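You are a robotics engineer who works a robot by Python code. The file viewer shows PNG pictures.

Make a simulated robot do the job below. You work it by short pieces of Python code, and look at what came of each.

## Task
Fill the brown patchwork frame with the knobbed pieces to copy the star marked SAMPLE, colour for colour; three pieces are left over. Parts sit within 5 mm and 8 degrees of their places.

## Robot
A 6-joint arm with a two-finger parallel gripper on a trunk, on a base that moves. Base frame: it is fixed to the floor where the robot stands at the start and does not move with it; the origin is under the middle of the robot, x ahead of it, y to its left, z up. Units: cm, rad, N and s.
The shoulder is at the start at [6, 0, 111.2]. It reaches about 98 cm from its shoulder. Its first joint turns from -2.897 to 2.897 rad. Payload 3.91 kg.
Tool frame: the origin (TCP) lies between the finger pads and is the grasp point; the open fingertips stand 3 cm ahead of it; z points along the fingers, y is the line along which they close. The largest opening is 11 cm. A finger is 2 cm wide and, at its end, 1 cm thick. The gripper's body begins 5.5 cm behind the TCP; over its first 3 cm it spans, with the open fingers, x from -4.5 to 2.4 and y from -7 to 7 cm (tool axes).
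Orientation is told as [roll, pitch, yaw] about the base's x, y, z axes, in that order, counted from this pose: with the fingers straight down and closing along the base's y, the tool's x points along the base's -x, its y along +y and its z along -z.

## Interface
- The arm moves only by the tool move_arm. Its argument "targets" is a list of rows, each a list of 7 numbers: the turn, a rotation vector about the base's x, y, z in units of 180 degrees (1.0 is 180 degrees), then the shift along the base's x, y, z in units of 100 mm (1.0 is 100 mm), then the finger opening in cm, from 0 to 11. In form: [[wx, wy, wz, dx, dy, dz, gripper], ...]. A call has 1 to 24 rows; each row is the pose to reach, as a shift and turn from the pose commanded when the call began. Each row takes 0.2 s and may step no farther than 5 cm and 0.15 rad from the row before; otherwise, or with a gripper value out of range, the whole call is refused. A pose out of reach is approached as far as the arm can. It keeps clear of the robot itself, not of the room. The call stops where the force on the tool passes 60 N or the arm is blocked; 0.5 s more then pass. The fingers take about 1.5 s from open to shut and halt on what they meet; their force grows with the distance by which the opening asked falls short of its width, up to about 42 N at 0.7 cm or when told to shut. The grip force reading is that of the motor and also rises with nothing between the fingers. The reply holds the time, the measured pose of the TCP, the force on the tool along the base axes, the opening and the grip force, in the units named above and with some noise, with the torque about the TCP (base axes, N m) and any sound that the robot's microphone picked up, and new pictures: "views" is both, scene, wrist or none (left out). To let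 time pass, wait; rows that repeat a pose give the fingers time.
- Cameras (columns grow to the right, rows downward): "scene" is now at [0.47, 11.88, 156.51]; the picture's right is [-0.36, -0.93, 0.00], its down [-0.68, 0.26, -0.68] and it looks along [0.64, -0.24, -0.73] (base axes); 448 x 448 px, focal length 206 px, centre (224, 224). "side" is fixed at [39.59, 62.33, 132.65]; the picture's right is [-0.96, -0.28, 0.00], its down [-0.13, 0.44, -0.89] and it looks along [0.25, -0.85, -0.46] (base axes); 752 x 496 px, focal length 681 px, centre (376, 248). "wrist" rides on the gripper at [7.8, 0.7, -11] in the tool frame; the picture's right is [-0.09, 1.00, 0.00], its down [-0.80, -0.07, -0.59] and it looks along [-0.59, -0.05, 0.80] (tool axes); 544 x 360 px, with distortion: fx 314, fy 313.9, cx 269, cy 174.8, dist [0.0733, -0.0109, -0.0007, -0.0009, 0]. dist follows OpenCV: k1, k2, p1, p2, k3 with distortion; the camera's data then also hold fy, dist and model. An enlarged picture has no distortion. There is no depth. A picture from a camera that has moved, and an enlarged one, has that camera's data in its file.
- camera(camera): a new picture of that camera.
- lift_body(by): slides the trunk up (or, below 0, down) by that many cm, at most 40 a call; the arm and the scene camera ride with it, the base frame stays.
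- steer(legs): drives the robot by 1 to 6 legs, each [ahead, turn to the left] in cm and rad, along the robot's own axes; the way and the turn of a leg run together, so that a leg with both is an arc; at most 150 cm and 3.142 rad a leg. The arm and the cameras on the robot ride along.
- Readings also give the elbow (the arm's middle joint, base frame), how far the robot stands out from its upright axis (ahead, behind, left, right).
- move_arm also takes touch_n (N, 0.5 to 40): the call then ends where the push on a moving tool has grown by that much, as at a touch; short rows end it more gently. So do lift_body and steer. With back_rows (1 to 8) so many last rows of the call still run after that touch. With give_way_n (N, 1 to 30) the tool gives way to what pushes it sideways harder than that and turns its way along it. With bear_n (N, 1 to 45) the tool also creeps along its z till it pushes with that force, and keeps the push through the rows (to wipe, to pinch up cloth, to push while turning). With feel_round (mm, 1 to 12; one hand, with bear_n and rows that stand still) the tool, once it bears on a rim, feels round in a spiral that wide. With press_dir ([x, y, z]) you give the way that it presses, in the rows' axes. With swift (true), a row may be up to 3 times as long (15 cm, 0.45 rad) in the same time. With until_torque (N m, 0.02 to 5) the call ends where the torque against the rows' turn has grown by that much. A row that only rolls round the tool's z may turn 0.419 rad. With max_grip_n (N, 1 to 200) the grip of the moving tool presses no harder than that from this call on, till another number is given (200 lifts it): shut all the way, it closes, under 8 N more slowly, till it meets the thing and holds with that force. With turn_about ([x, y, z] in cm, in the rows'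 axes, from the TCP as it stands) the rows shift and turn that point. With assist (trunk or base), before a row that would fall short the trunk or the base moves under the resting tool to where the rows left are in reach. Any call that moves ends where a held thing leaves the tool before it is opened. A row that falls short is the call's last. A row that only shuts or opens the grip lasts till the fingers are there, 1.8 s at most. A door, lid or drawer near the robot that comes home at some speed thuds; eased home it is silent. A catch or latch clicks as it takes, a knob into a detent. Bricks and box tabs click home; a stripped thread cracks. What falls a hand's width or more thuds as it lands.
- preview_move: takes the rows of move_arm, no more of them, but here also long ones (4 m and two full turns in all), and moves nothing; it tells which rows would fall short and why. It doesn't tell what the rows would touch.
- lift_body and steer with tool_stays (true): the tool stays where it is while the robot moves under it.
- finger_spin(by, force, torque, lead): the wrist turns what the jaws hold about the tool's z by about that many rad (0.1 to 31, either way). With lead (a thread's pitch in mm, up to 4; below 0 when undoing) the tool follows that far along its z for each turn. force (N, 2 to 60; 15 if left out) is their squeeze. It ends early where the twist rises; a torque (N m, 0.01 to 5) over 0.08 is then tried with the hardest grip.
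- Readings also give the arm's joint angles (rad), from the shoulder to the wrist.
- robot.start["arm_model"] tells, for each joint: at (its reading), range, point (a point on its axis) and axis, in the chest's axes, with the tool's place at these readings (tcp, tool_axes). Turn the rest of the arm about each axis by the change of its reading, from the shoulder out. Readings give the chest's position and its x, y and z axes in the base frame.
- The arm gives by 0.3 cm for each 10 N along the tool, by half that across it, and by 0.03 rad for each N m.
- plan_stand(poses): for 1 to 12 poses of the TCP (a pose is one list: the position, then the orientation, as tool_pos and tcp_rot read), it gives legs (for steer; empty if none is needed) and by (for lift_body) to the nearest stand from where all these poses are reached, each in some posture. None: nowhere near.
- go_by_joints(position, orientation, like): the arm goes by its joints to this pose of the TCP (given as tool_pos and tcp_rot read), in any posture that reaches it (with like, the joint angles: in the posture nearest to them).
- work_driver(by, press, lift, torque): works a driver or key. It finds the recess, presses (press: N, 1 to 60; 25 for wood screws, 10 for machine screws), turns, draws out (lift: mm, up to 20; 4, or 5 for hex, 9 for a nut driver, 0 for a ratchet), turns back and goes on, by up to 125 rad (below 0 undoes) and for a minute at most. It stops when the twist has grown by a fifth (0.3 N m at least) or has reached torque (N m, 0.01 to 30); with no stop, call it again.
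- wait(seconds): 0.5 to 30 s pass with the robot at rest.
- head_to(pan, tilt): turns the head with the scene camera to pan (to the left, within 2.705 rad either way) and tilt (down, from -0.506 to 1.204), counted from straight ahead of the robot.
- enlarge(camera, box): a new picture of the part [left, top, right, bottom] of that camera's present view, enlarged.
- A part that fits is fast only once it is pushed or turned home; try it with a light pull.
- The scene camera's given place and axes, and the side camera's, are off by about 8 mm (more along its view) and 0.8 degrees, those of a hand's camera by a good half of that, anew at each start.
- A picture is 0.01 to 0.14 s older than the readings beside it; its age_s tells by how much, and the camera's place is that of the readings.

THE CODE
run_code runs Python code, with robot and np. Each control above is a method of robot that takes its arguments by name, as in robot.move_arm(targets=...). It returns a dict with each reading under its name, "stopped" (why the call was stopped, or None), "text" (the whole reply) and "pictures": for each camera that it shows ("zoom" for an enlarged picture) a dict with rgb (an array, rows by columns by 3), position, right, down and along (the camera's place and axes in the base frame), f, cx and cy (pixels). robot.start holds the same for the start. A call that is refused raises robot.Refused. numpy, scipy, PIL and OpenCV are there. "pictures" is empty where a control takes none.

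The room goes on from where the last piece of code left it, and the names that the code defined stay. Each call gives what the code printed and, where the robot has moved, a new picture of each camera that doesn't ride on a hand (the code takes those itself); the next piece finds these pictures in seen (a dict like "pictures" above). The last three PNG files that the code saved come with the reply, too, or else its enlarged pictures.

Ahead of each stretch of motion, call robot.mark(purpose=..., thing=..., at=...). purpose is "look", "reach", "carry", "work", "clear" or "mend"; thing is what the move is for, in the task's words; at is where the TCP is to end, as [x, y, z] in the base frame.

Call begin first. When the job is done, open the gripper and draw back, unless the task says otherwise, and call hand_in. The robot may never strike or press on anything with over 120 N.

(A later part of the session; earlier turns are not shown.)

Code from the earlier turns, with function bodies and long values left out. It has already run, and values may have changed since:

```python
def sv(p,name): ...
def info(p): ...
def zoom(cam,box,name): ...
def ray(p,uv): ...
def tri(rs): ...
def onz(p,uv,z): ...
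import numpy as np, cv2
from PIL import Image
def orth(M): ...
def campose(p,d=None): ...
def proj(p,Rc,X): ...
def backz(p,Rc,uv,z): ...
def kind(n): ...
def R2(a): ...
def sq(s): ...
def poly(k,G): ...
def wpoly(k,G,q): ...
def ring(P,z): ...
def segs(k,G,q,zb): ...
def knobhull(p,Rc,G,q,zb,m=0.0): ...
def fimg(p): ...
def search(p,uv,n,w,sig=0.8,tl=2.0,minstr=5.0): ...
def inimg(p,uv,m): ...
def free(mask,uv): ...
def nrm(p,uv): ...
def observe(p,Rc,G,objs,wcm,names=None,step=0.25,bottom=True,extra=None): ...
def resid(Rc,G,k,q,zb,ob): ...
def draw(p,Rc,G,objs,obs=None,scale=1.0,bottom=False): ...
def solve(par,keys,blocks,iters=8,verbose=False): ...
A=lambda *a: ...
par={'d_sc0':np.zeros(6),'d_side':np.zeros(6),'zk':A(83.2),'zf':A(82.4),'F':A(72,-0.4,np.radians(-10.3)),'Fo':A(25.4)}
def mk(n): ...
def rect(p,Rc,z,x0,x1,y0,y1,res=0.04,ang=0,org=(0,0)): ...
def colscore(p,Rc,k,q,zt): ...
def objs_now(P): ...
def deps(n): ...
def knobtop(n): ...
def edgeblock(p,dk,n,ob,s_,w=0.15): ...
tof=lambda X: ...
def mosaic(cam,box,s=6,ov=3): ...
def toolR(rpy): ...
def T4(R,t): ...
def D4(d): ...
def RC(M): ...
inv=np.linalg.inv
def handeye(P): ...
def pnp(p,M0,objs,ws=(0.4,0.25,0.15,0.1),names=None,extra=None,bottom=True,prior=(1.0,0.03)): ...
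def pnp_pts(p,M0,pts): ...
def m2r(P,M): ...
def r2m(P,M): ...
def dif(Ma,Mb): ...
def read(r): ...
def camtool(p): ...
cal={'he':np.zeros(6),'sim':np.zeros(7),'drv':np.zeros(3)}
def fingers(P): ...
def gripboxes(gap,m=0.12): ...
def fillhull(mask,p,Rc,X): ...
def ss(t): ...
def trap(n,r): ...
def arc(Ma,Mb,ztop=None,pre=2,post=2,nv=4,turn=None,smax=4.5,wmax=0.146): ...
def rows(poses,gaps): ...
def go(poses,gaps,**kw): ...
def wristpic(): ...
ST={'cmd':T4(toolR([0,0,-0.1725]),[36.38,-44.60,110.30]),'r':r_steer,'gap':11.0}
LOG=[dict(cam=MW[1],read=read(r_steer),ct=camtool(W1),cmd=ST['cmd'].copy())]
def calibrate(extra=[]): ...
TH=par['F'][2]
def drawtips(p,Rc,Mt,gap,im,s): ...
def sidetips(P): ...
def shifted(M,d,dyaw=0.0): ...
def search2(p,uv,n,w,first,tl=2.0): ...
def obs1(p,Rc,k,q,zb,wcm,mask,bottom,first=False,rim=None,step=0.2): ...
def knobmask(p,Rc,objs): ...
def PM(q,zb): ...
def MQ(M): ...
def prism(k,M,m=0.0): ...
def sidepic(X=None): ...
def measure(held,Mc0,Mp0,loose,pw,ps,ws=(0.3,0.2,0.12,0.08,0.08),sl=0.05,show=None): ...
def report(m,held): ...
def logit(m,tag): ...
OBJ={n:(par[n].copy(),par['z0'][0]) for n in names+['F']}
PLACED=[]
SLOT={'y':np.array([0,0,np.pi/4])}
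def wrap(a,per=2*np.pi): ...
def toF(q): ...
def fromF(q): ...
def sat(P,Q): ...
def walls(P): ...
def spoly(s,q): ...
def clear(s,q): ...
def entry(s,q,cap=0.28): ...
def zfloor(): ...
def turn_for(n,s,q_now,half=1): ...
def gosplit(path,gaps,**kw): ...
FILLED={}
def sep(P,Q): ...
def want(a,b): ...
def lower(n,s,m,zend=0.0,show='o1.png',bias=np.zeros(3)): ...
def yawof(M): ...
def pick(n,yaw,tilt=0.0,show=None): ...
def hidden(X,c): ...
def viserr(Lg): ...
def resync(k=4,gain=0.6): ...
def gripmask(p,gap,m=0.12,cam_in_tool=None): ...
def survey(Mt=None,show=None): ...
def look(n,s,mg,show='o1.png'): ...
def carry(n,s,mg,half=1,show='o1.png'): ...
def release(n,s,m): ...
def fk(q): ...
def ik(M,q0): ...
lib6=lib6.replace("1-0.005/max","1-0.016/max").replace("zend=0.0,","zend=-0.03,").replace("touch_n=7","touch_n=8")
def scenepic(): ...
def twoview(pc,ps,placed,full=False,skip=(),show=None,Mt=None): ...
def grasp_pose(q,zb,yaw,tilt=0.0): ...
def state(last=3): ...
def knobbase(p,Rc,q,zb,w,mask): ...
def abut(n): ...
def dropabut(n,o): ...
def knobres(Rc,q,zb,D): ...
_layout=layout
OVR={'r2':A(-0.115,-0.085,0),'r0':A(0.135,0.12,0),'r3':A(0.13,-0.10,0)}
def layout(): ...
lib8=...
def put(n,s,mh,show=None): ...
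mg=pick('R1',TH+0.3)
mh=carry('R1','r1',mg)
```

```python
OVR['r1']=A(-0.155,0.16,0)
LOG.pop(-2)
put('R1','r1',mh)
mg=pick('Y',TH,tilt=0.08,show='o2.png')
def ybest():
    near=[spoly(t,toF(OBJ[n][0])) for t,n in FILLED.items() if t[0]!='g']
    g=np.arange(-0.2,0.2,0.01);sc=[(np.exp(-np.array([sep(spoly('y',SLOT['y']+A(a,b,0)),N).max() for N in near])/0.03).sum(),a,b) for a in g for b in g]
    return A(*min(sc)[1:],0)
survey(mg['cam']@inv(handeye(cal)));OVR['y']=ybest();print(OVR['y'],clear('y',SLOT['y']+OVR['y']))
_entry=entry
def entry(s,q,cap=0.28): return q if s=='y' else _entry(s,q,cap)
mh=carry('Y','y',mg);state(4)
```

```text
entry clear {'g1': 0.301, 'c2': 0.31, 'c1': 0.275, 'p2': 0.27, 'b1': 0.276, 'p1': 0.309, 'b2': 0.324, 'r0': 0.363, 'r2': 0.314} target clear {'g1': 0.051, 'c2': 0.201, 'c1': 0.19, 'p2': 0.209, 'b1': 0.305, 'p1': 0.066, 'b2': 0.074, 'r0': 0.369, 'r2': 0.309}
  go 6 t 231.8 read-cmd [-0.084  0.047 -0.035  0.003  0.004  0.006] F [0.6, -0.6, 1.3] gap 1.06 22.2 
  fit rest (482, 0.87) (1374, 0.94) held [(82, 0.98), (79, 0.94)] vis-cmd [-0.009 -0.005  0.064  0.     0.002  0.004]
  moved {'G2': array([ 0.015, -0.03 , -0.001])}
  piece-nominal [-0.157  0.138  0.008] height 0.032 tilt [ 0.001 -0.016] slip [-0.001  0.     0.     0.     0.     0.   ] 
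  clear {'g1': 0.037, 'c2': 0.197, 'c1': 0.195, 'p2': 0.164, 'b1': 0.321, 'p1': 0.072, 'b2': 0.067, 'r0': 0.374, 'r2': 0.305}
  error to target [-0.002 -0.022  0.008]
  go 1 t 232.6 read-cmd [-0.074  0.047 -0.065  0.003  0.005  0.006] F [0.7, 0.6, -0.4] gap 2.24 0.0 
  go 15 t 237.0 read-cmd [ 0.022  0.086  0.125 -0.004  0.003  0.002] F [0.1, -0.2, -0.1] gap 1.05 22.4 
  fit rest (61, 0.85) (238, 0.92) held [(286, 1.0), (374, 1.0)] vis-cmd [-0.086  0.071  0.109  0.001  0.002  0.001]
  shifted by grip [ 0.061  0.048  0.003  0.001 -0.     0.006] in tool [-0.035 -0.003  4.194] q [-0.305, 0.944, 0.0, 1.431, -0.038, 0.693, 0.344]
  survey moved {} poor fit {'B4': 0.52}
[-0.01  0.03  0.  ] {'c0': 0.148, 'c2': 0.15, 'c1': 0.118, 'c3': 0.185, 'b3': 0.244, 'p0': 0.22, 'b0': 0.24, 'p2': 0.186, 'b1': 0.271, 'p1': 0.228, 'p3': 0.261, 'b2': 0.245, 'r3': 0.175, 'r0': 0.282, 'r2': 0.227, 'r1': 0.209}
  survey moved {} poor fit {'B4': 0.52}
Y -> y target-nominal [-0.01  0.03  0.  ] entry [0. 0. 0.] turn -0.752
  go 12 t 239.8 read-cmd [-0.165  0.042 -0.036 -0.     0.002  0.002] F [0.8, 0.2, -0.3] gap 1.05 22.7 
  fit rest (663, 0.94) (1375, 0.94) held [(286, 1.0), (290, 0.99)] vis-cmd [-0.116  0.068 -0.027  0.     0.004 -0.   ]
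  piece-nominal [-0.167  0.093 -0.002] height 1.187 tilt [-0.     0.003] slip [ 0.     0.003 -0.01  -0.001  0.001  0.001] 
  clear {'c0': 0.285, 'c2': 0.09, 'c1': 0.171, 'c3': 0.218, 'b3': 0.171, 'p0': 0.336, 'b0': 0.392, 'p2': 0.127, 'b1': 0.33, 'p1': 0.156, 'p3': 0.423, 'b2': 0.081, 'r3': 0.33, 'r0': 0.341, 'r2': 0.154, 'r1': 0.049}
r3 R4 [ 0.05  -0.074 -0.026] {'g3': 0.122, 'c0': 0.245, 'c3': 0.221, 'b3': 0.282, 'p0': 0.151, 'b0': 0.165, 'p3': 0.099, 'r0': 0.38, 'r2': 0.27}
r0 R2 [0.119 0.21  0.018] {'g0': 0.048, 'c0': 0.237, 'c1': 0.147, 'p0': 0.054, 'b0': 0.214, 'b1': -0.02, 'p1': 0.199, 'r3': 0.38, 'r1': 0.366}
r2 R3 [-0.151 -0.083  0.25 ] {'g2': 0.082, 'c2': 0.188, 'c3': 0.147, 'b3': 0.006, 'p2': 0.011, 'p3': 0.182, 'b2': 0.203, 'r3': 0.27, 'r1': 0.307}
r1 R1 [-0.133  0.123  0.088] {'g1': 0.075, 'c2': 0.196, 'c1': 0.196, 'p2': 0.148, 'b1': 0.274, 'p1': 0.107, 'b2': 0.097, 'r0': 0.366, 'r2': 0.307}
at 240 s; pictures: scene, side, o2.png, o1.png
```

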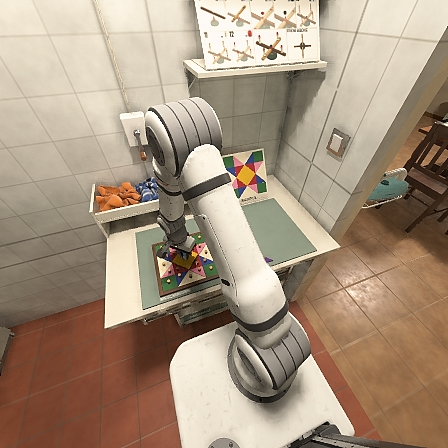

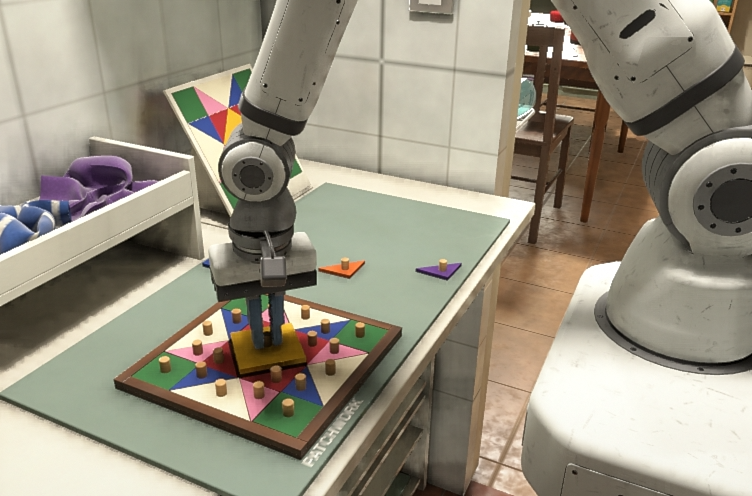

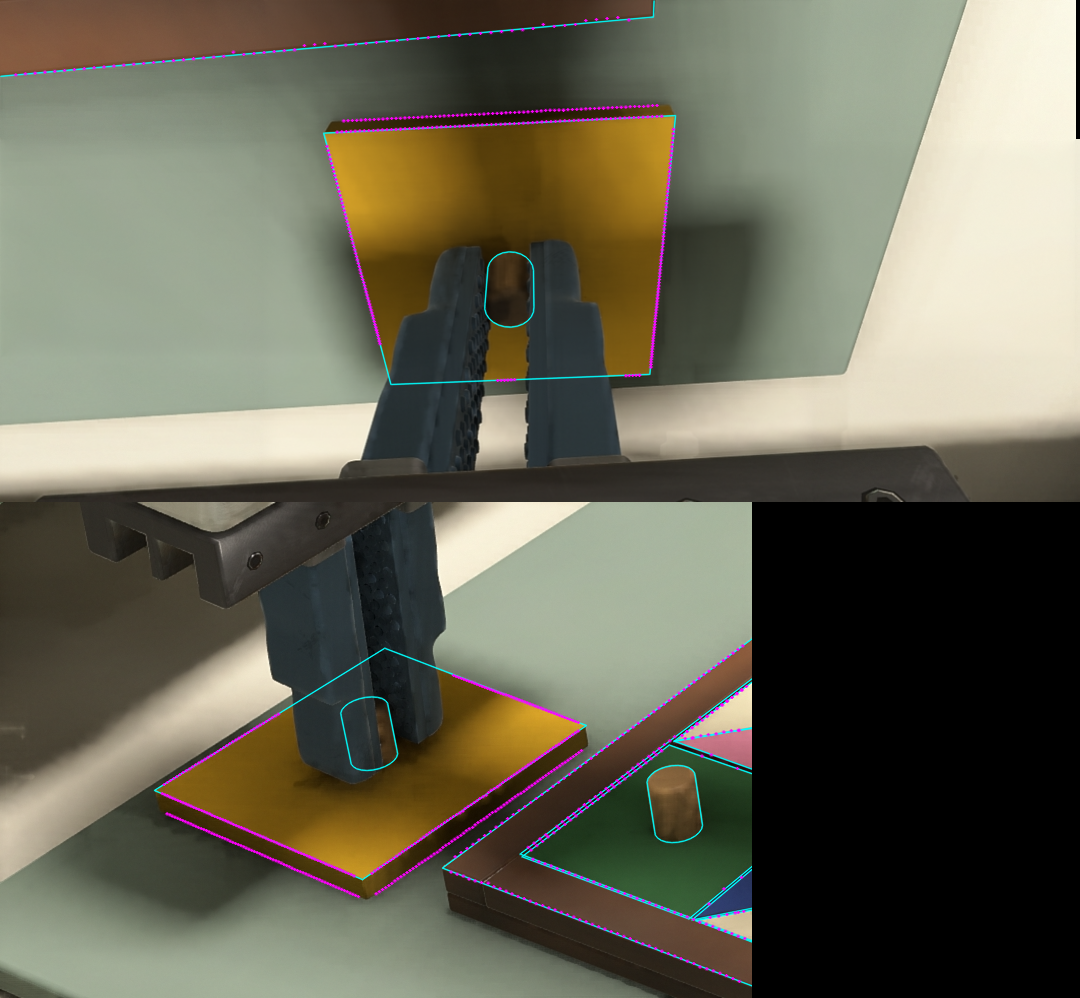

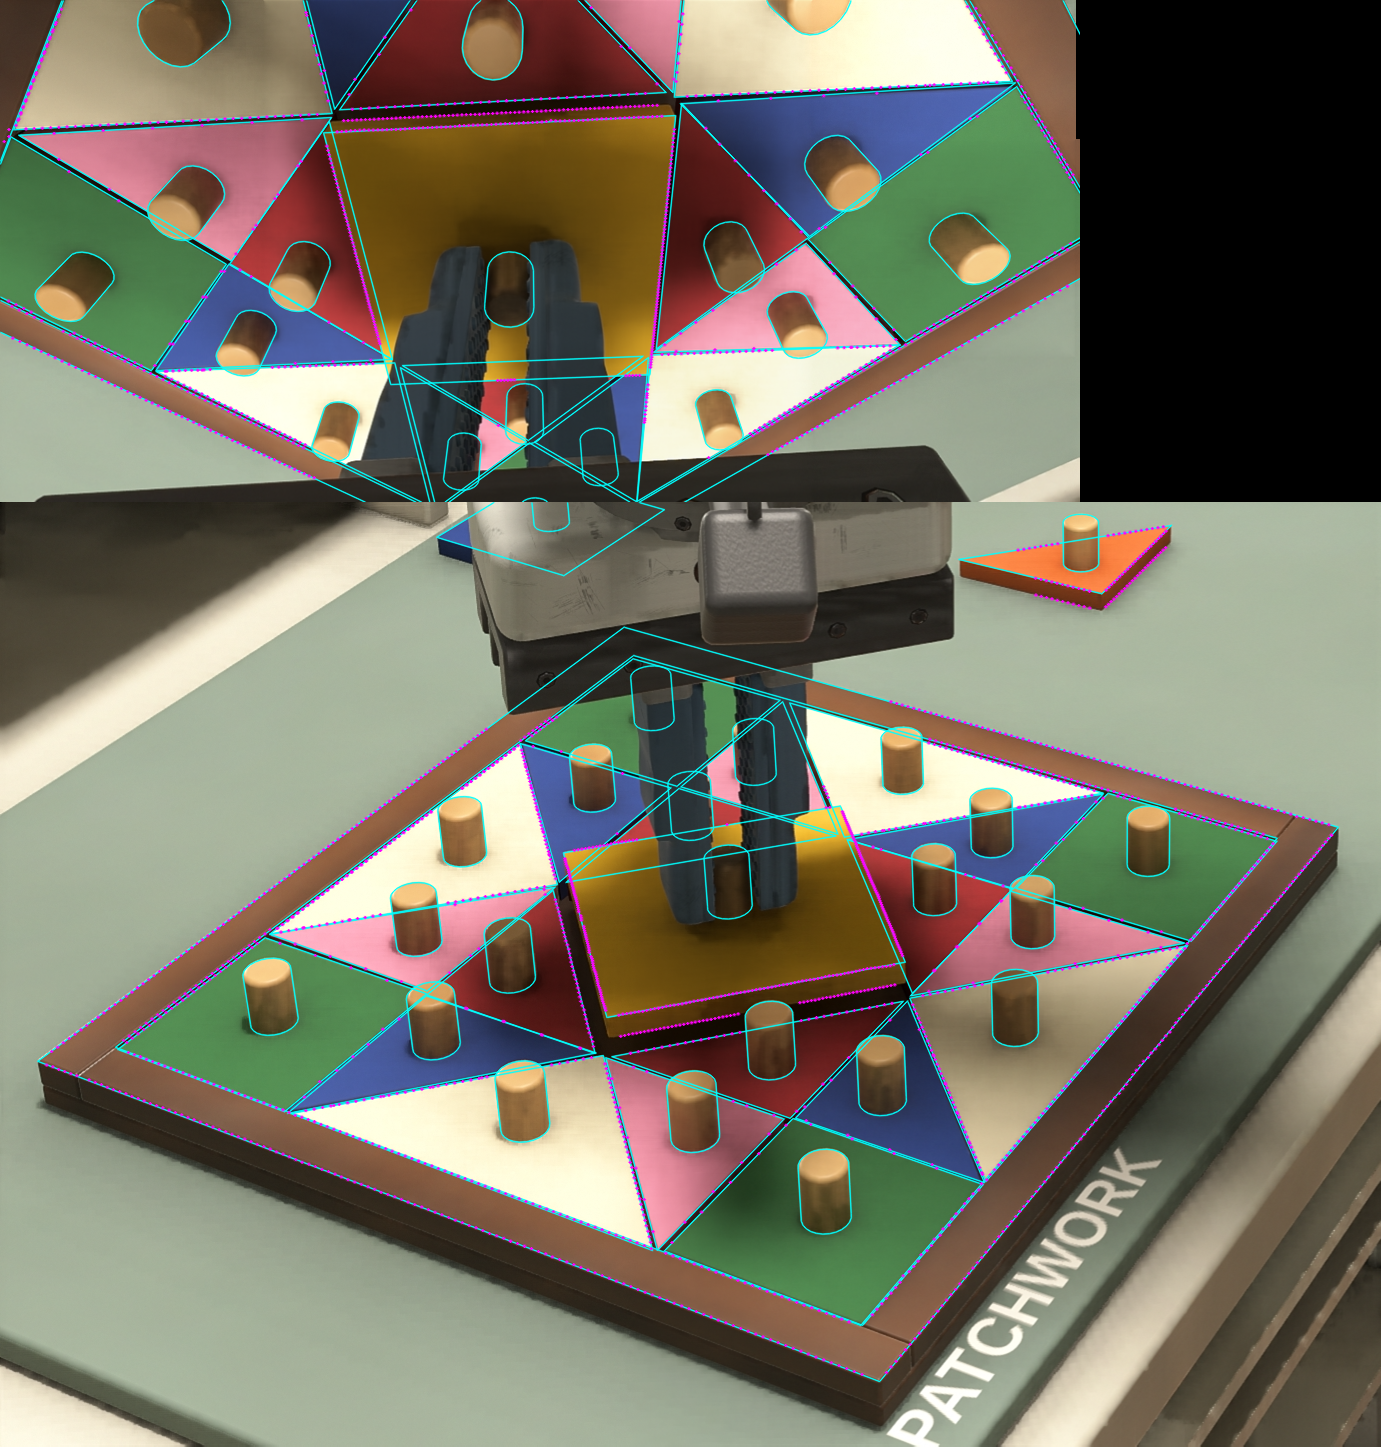

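```python
E1=[];E2=[]
for a,b in zip(LOG[:-1],LOG[1:]):
    if a.get('tag') and a.get('tag')==b.get('tag') and a['piece'][2,3]-b['piece'][2,3]>0.8:
        E1.append(viserr(a)[:2]);E2.append(viserr(b)[:2])
E1=np.array(E1);E2=np.array(E2);g=(E1*E2).sum()/(E1**2).sum();print(len(E1),g,(E2-g*E1).mean(0),(E2-g*E1).std(0))
e=viserr(LOG[-1]);bias=np.r_[np.clip(1-g,0.2,0.6)*e[:2],0];print(bias)
exec(lib6[lib6.index('def lower('):].replace("+f*bias","+bias").replace("touch_n=8","touch_n=7"))
ml=lower('Y','y',mh,zend=-0.035,bias=bias)
```

```text
20 0.15831574462439527 [-0.013 -0.014] [0.042 0.034]
[-0.069  0.041  0.   ]
  entry clear {'c0': 0.148, 'c2': 0.15, 'c1': 0.118, 'c3': 0.185, 'b3': 0.244, 'p0': 0.22, 'b0': 0.243, 'p2': 0.187, 'b1': 0.269, 'p1': 0.228, 'p3': 0.261, 'b2': 0.243, 'r3': 0.178, 'r0': 0.281, 'r2': 0.226, 'r1': 0.211} target clear {'c0': 0.148, 'c2': 0.15, 'c1': 0.118, 'c3': 0.185, 'b3': 0.244, 'p0': 0.22, 'b0': 0.243, 'p2': 0.187, 'b1': 0.269, 'p1': 0.228, 'p3': 0.261, 'b2': 0.243, 'r3': 0.178, 'r0': 0.281, 'r2': 0.226, 'r1': 0.211}
  go 6 t 241.3 read-cmd [-0.068  0.111  0.057  0.001  0.001  0.   ] F [0.5, -0.2, 0.3] gap 1.05 22.7 
  fit rest (600, 0.95) (1348, 0.94) held [(214, 1.0), (222, 1.0)] vis-cmd [-0.043  0.008  0.052  0.     0.003 -0.002]
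  piece-nominal [-0.002  0.01  -0.002] height 0.042 tilt [-0.     0.003] slip [ 0.001  0.    -0.     0.    -0.    -0.   ] 
  clear {'c0': 0.163, 'c2': 0.162, 'c1': 0.145, 'c3': 0.171, 'b3': 0.23, 'p0': 0.235, 'b0': 0.217, 'p2': 0.186, 'b1': 0.271, 'p1': 0.255, 'p3': 0.248, 'b2': 0.257, 'r3': 0.155, 'r0': 0.282, 'r2': 0.212, 'r1': 0.224}
  error to target [ 0.008 -0.02  -0.002]
at 241 s; pictures: scene, side, o1.png
```

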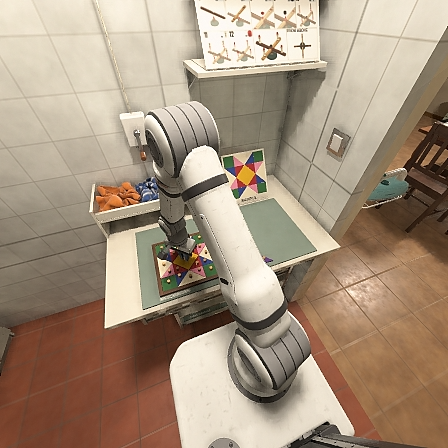

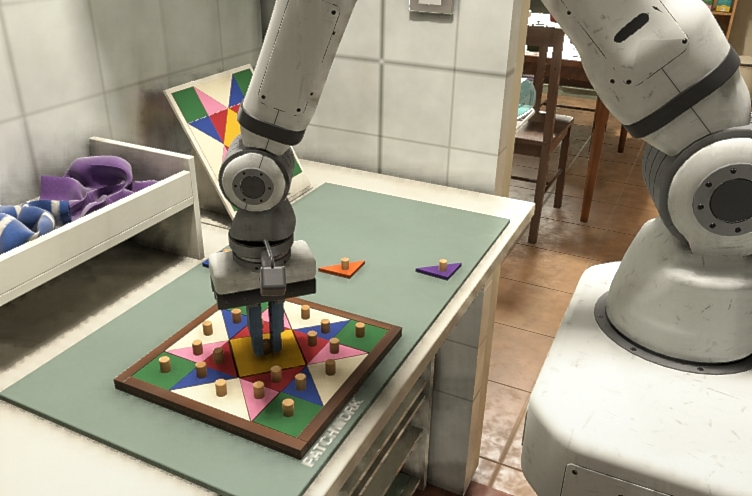

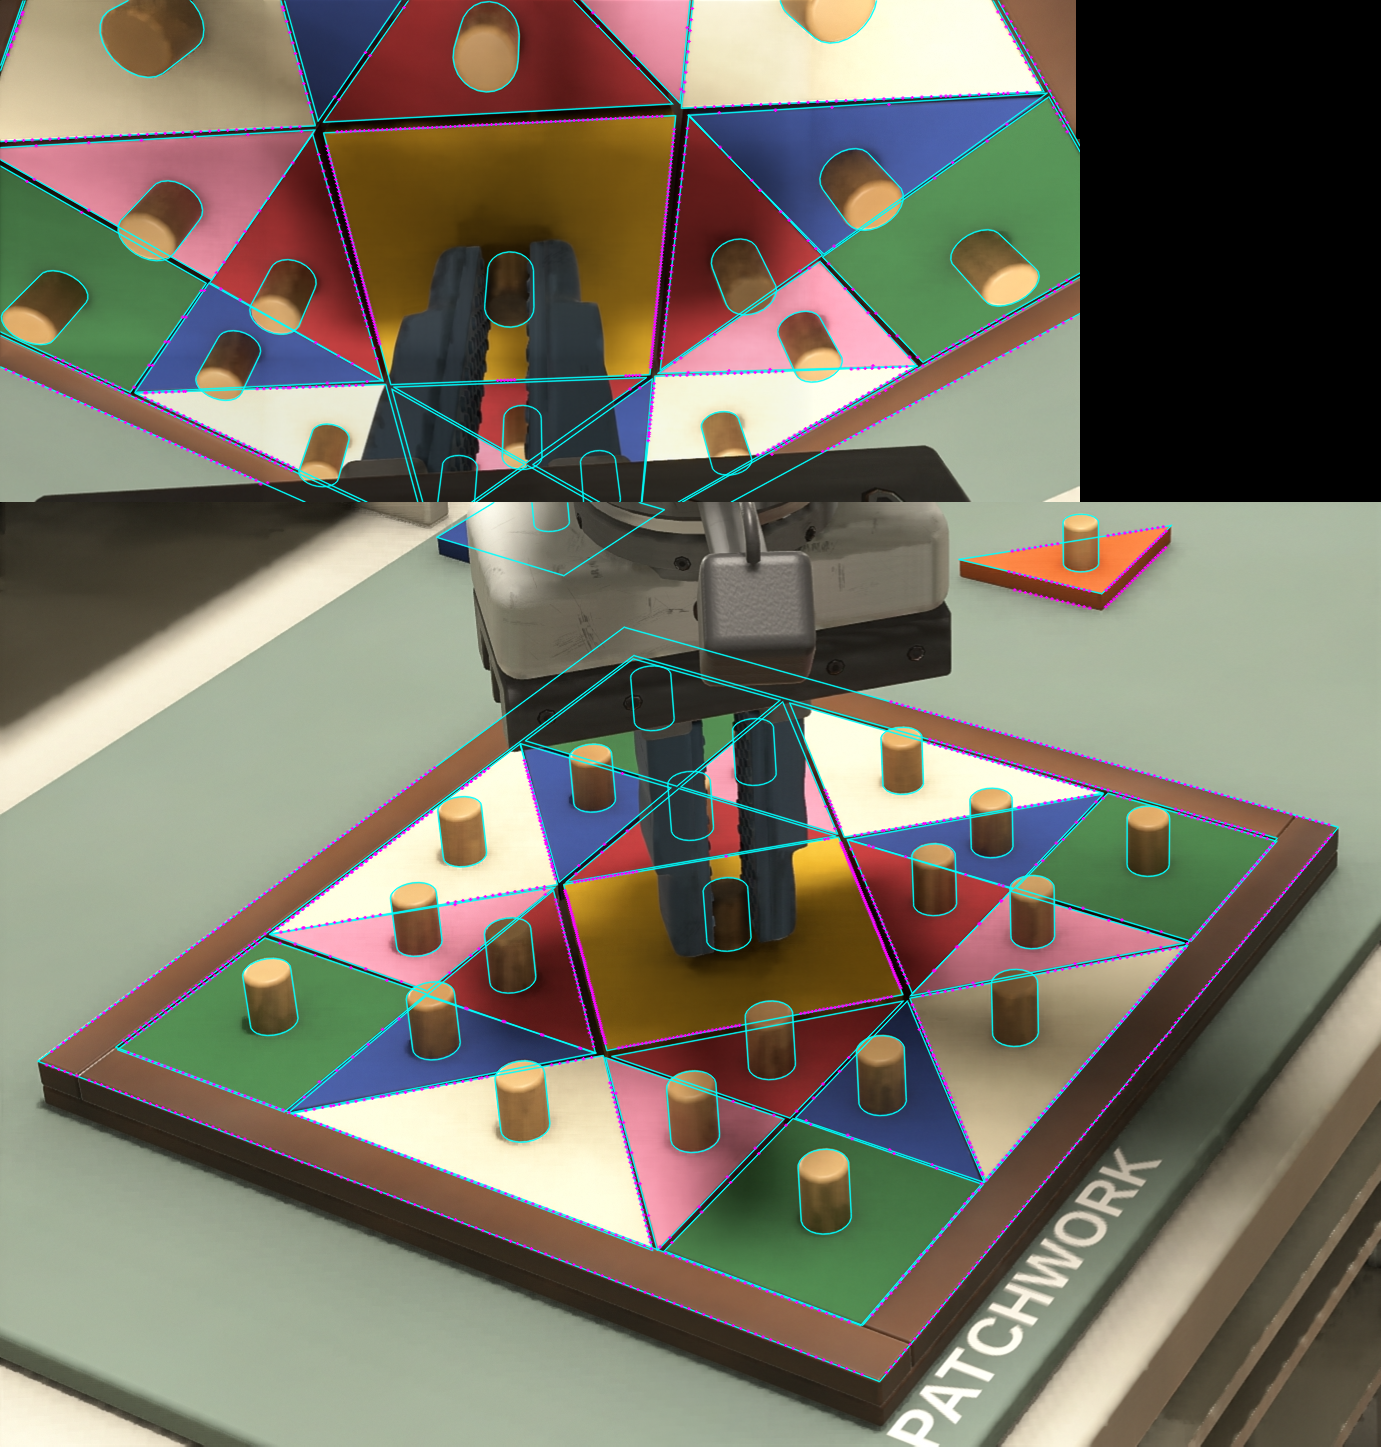

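```python
release('Y','y',ml)
Me=T4(toolR([0,0,-0.65]),[56,-27,103])
robot.mark(purpose='clear',thing='patchwork frame',at=[56,-27,103])
path=arc(ST['cmd'],Me,pre=2,post=0)
z0_=ST['cmd'][2,3]
for i,M in enumerate(path): M[2,3]=z0_+4*ss((i+1)/4)+(103-z0_-4)*ss((i+1)/len(path))
go(path,np.clip(2.3+(np.arange(len(path))-3)*1.2,2.3,11))
survey(show=None)
SC2=scenepic();SD2=sidepic()
res=twoview(SC2,SD2,PLACED,skip=['V'])
for s,n in FILLED.items():
    d=toF(OBJ[n][0])-SLOT[s];print(s,n,'off mm',round(10*np.linalg.norm(d[:2]),1),'deg',round(np.degrees(wrap(d[2],np.pi/2 if kind(n) in 'sS' else 2*np.pi)),1),'height mm',round(10*(res[n][2,3]-zfloor()),1))
print('frame moved',OBJ['F'][0]-par['F'])
f=OBJ['F'][0]
top=rect(SC2,RC(MSC),zfloor()+par['th'][0],-13,13,-13,13,res=0.04,ang=f[2],org=f[:2])
zs=robot.enlarge(camera='scene',box=[212,142,277,207])['pictures']['zoom']
Image.fromarray(np.hstack([top,cv2.resize(zs['rgb'],(top.shape[0],top.shape[0]))])).save('o1.png');sv(SD2,'o2.png')
```

```text
go 1 t 241.8 read-cmd [-0.058  0.111  0.037  0.001  0.001  0.   ] F [0.5, -0.2, 0.9] gap 2.25 0.1 
  go 13 t 244.9 read-cmd [ 0.15   0.13  -0.01  -0.003 -0.003  0.003] F [-0.1, 1.0, -0.4] gap 11.04 0.1 
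  survey moved {} poor fit {'B2': 0.79, 'B4': 0.74, 'B3': 0.79}
g3 G4 off mm 1.0 deg 0.2 height mm 0.1
g2 G3 off mm 1.4 deg -0.0 height mm -0.2
g1 G2 off mm 1.1 deg -0.0 height mm -0.1
g0 G1 off mm 1.2 deg 0.0 height mm 0.2
c0 C1 off mm 0.9 deg 0.1 height mm -0.1
c2 C4 off mm 1.1 deg -0.0 height mm -0.0
c1 C3 off mm 0.8 deg -0.3 height mm -0.2
c3 C2 off mm 1.2 deg -0.2 height mm 0.1
b3 B1 off mm 1.5 deg 0.6 height mm 0.7
p0 P2 off mm 1.3 deg -0.8 height mm -0.3
b0 B2 off mm 1.5 deg 0.5 height mm -0.5
p2 P4 off mm 0.6 deg 0.3 height mm 0.1
b1 B4 off mm 1.6 deg 0.6 height mm -0.4
p1 P1 off mm 1.3 deg 0.3 height mm 0.0
p3 P3 off mm 0.9 deg 0.1 height mm 0.1
b2 B3 off mm 1.5 deg 0.5 height mm -0.0
r3 R4 off mm 0.9 deg -0.3 height mm -0.0
r0 R2 off mm 2.4 deg -0.1 height mm -0.2
r2 R3 off mm 1.7 deg 0.2 height mm 0.1
r1 R1 off mm 1.8 deg 0.1 height mm 0.2
y Y off mm 0.2 deg -0.1 height mm -0.0
frame moved [ 0.001  0.001 -0.   ]
at 245 s; pictures: scene, side, o1.png, o2.png
```

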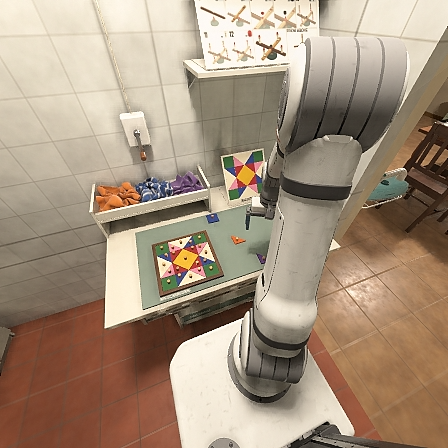

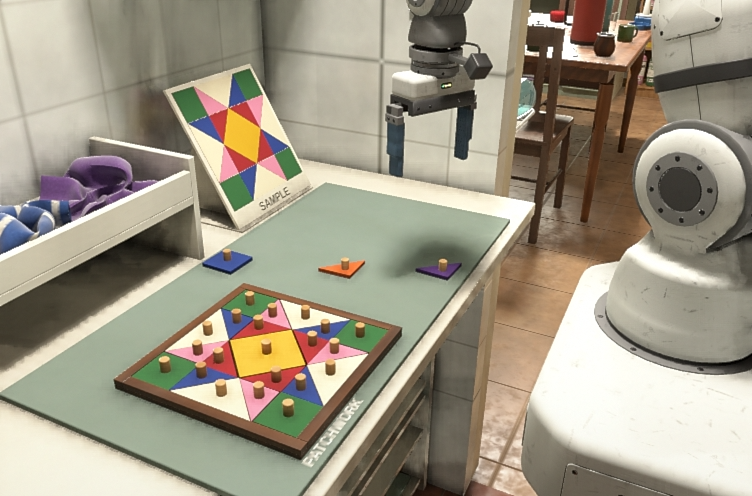

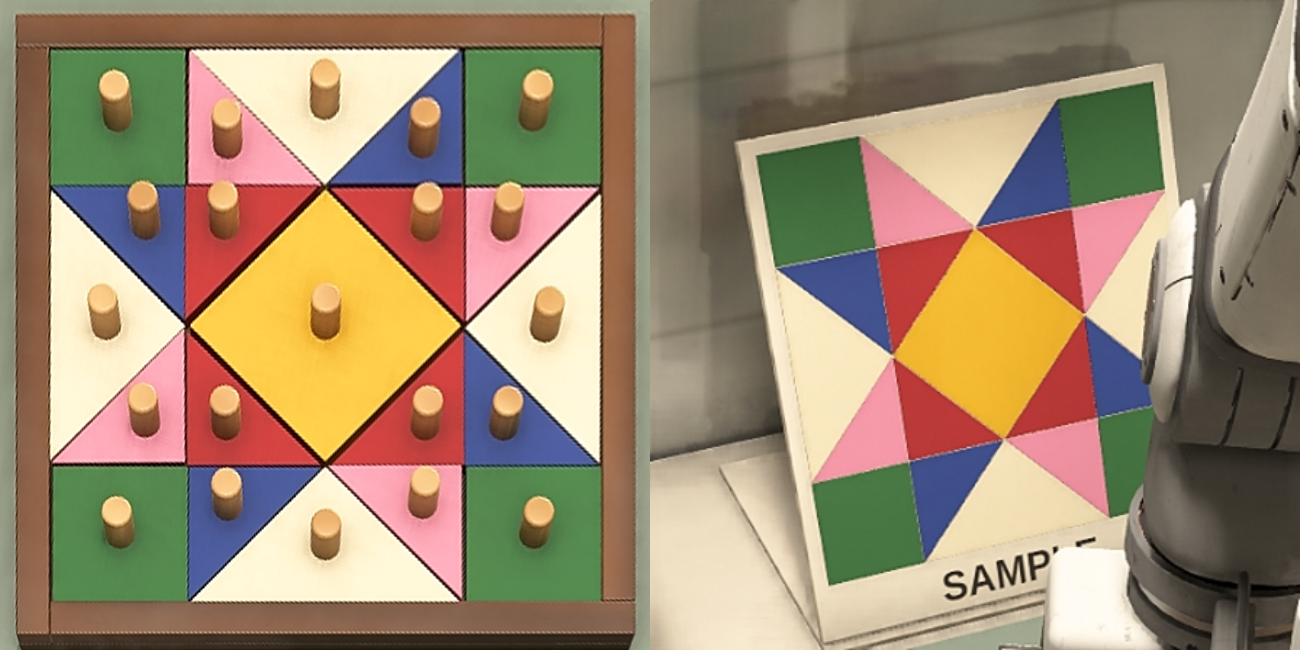

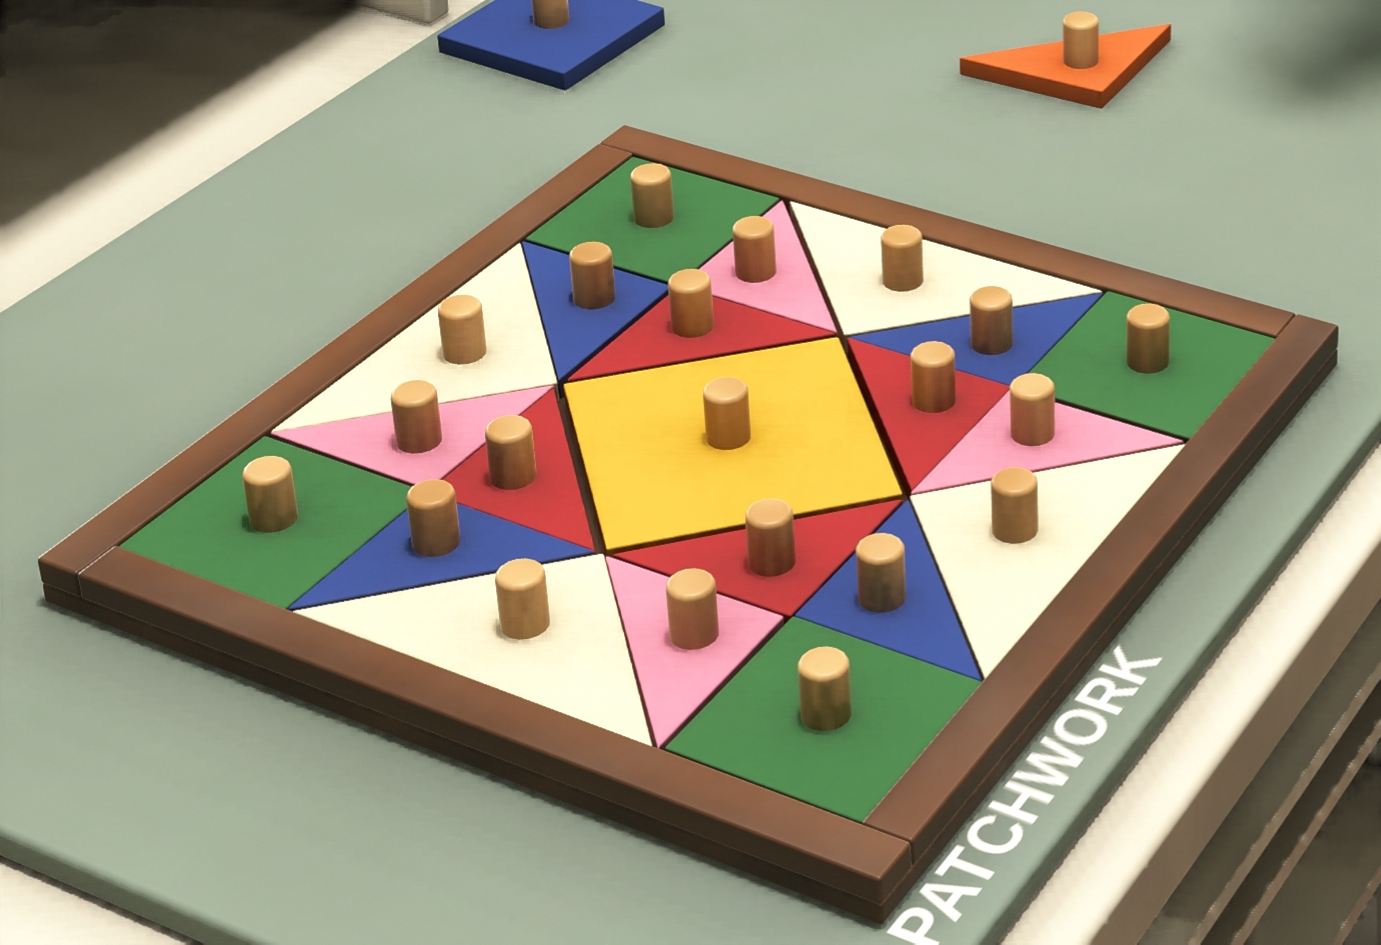

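Request:
hand_in()

```text
Handed in.
```

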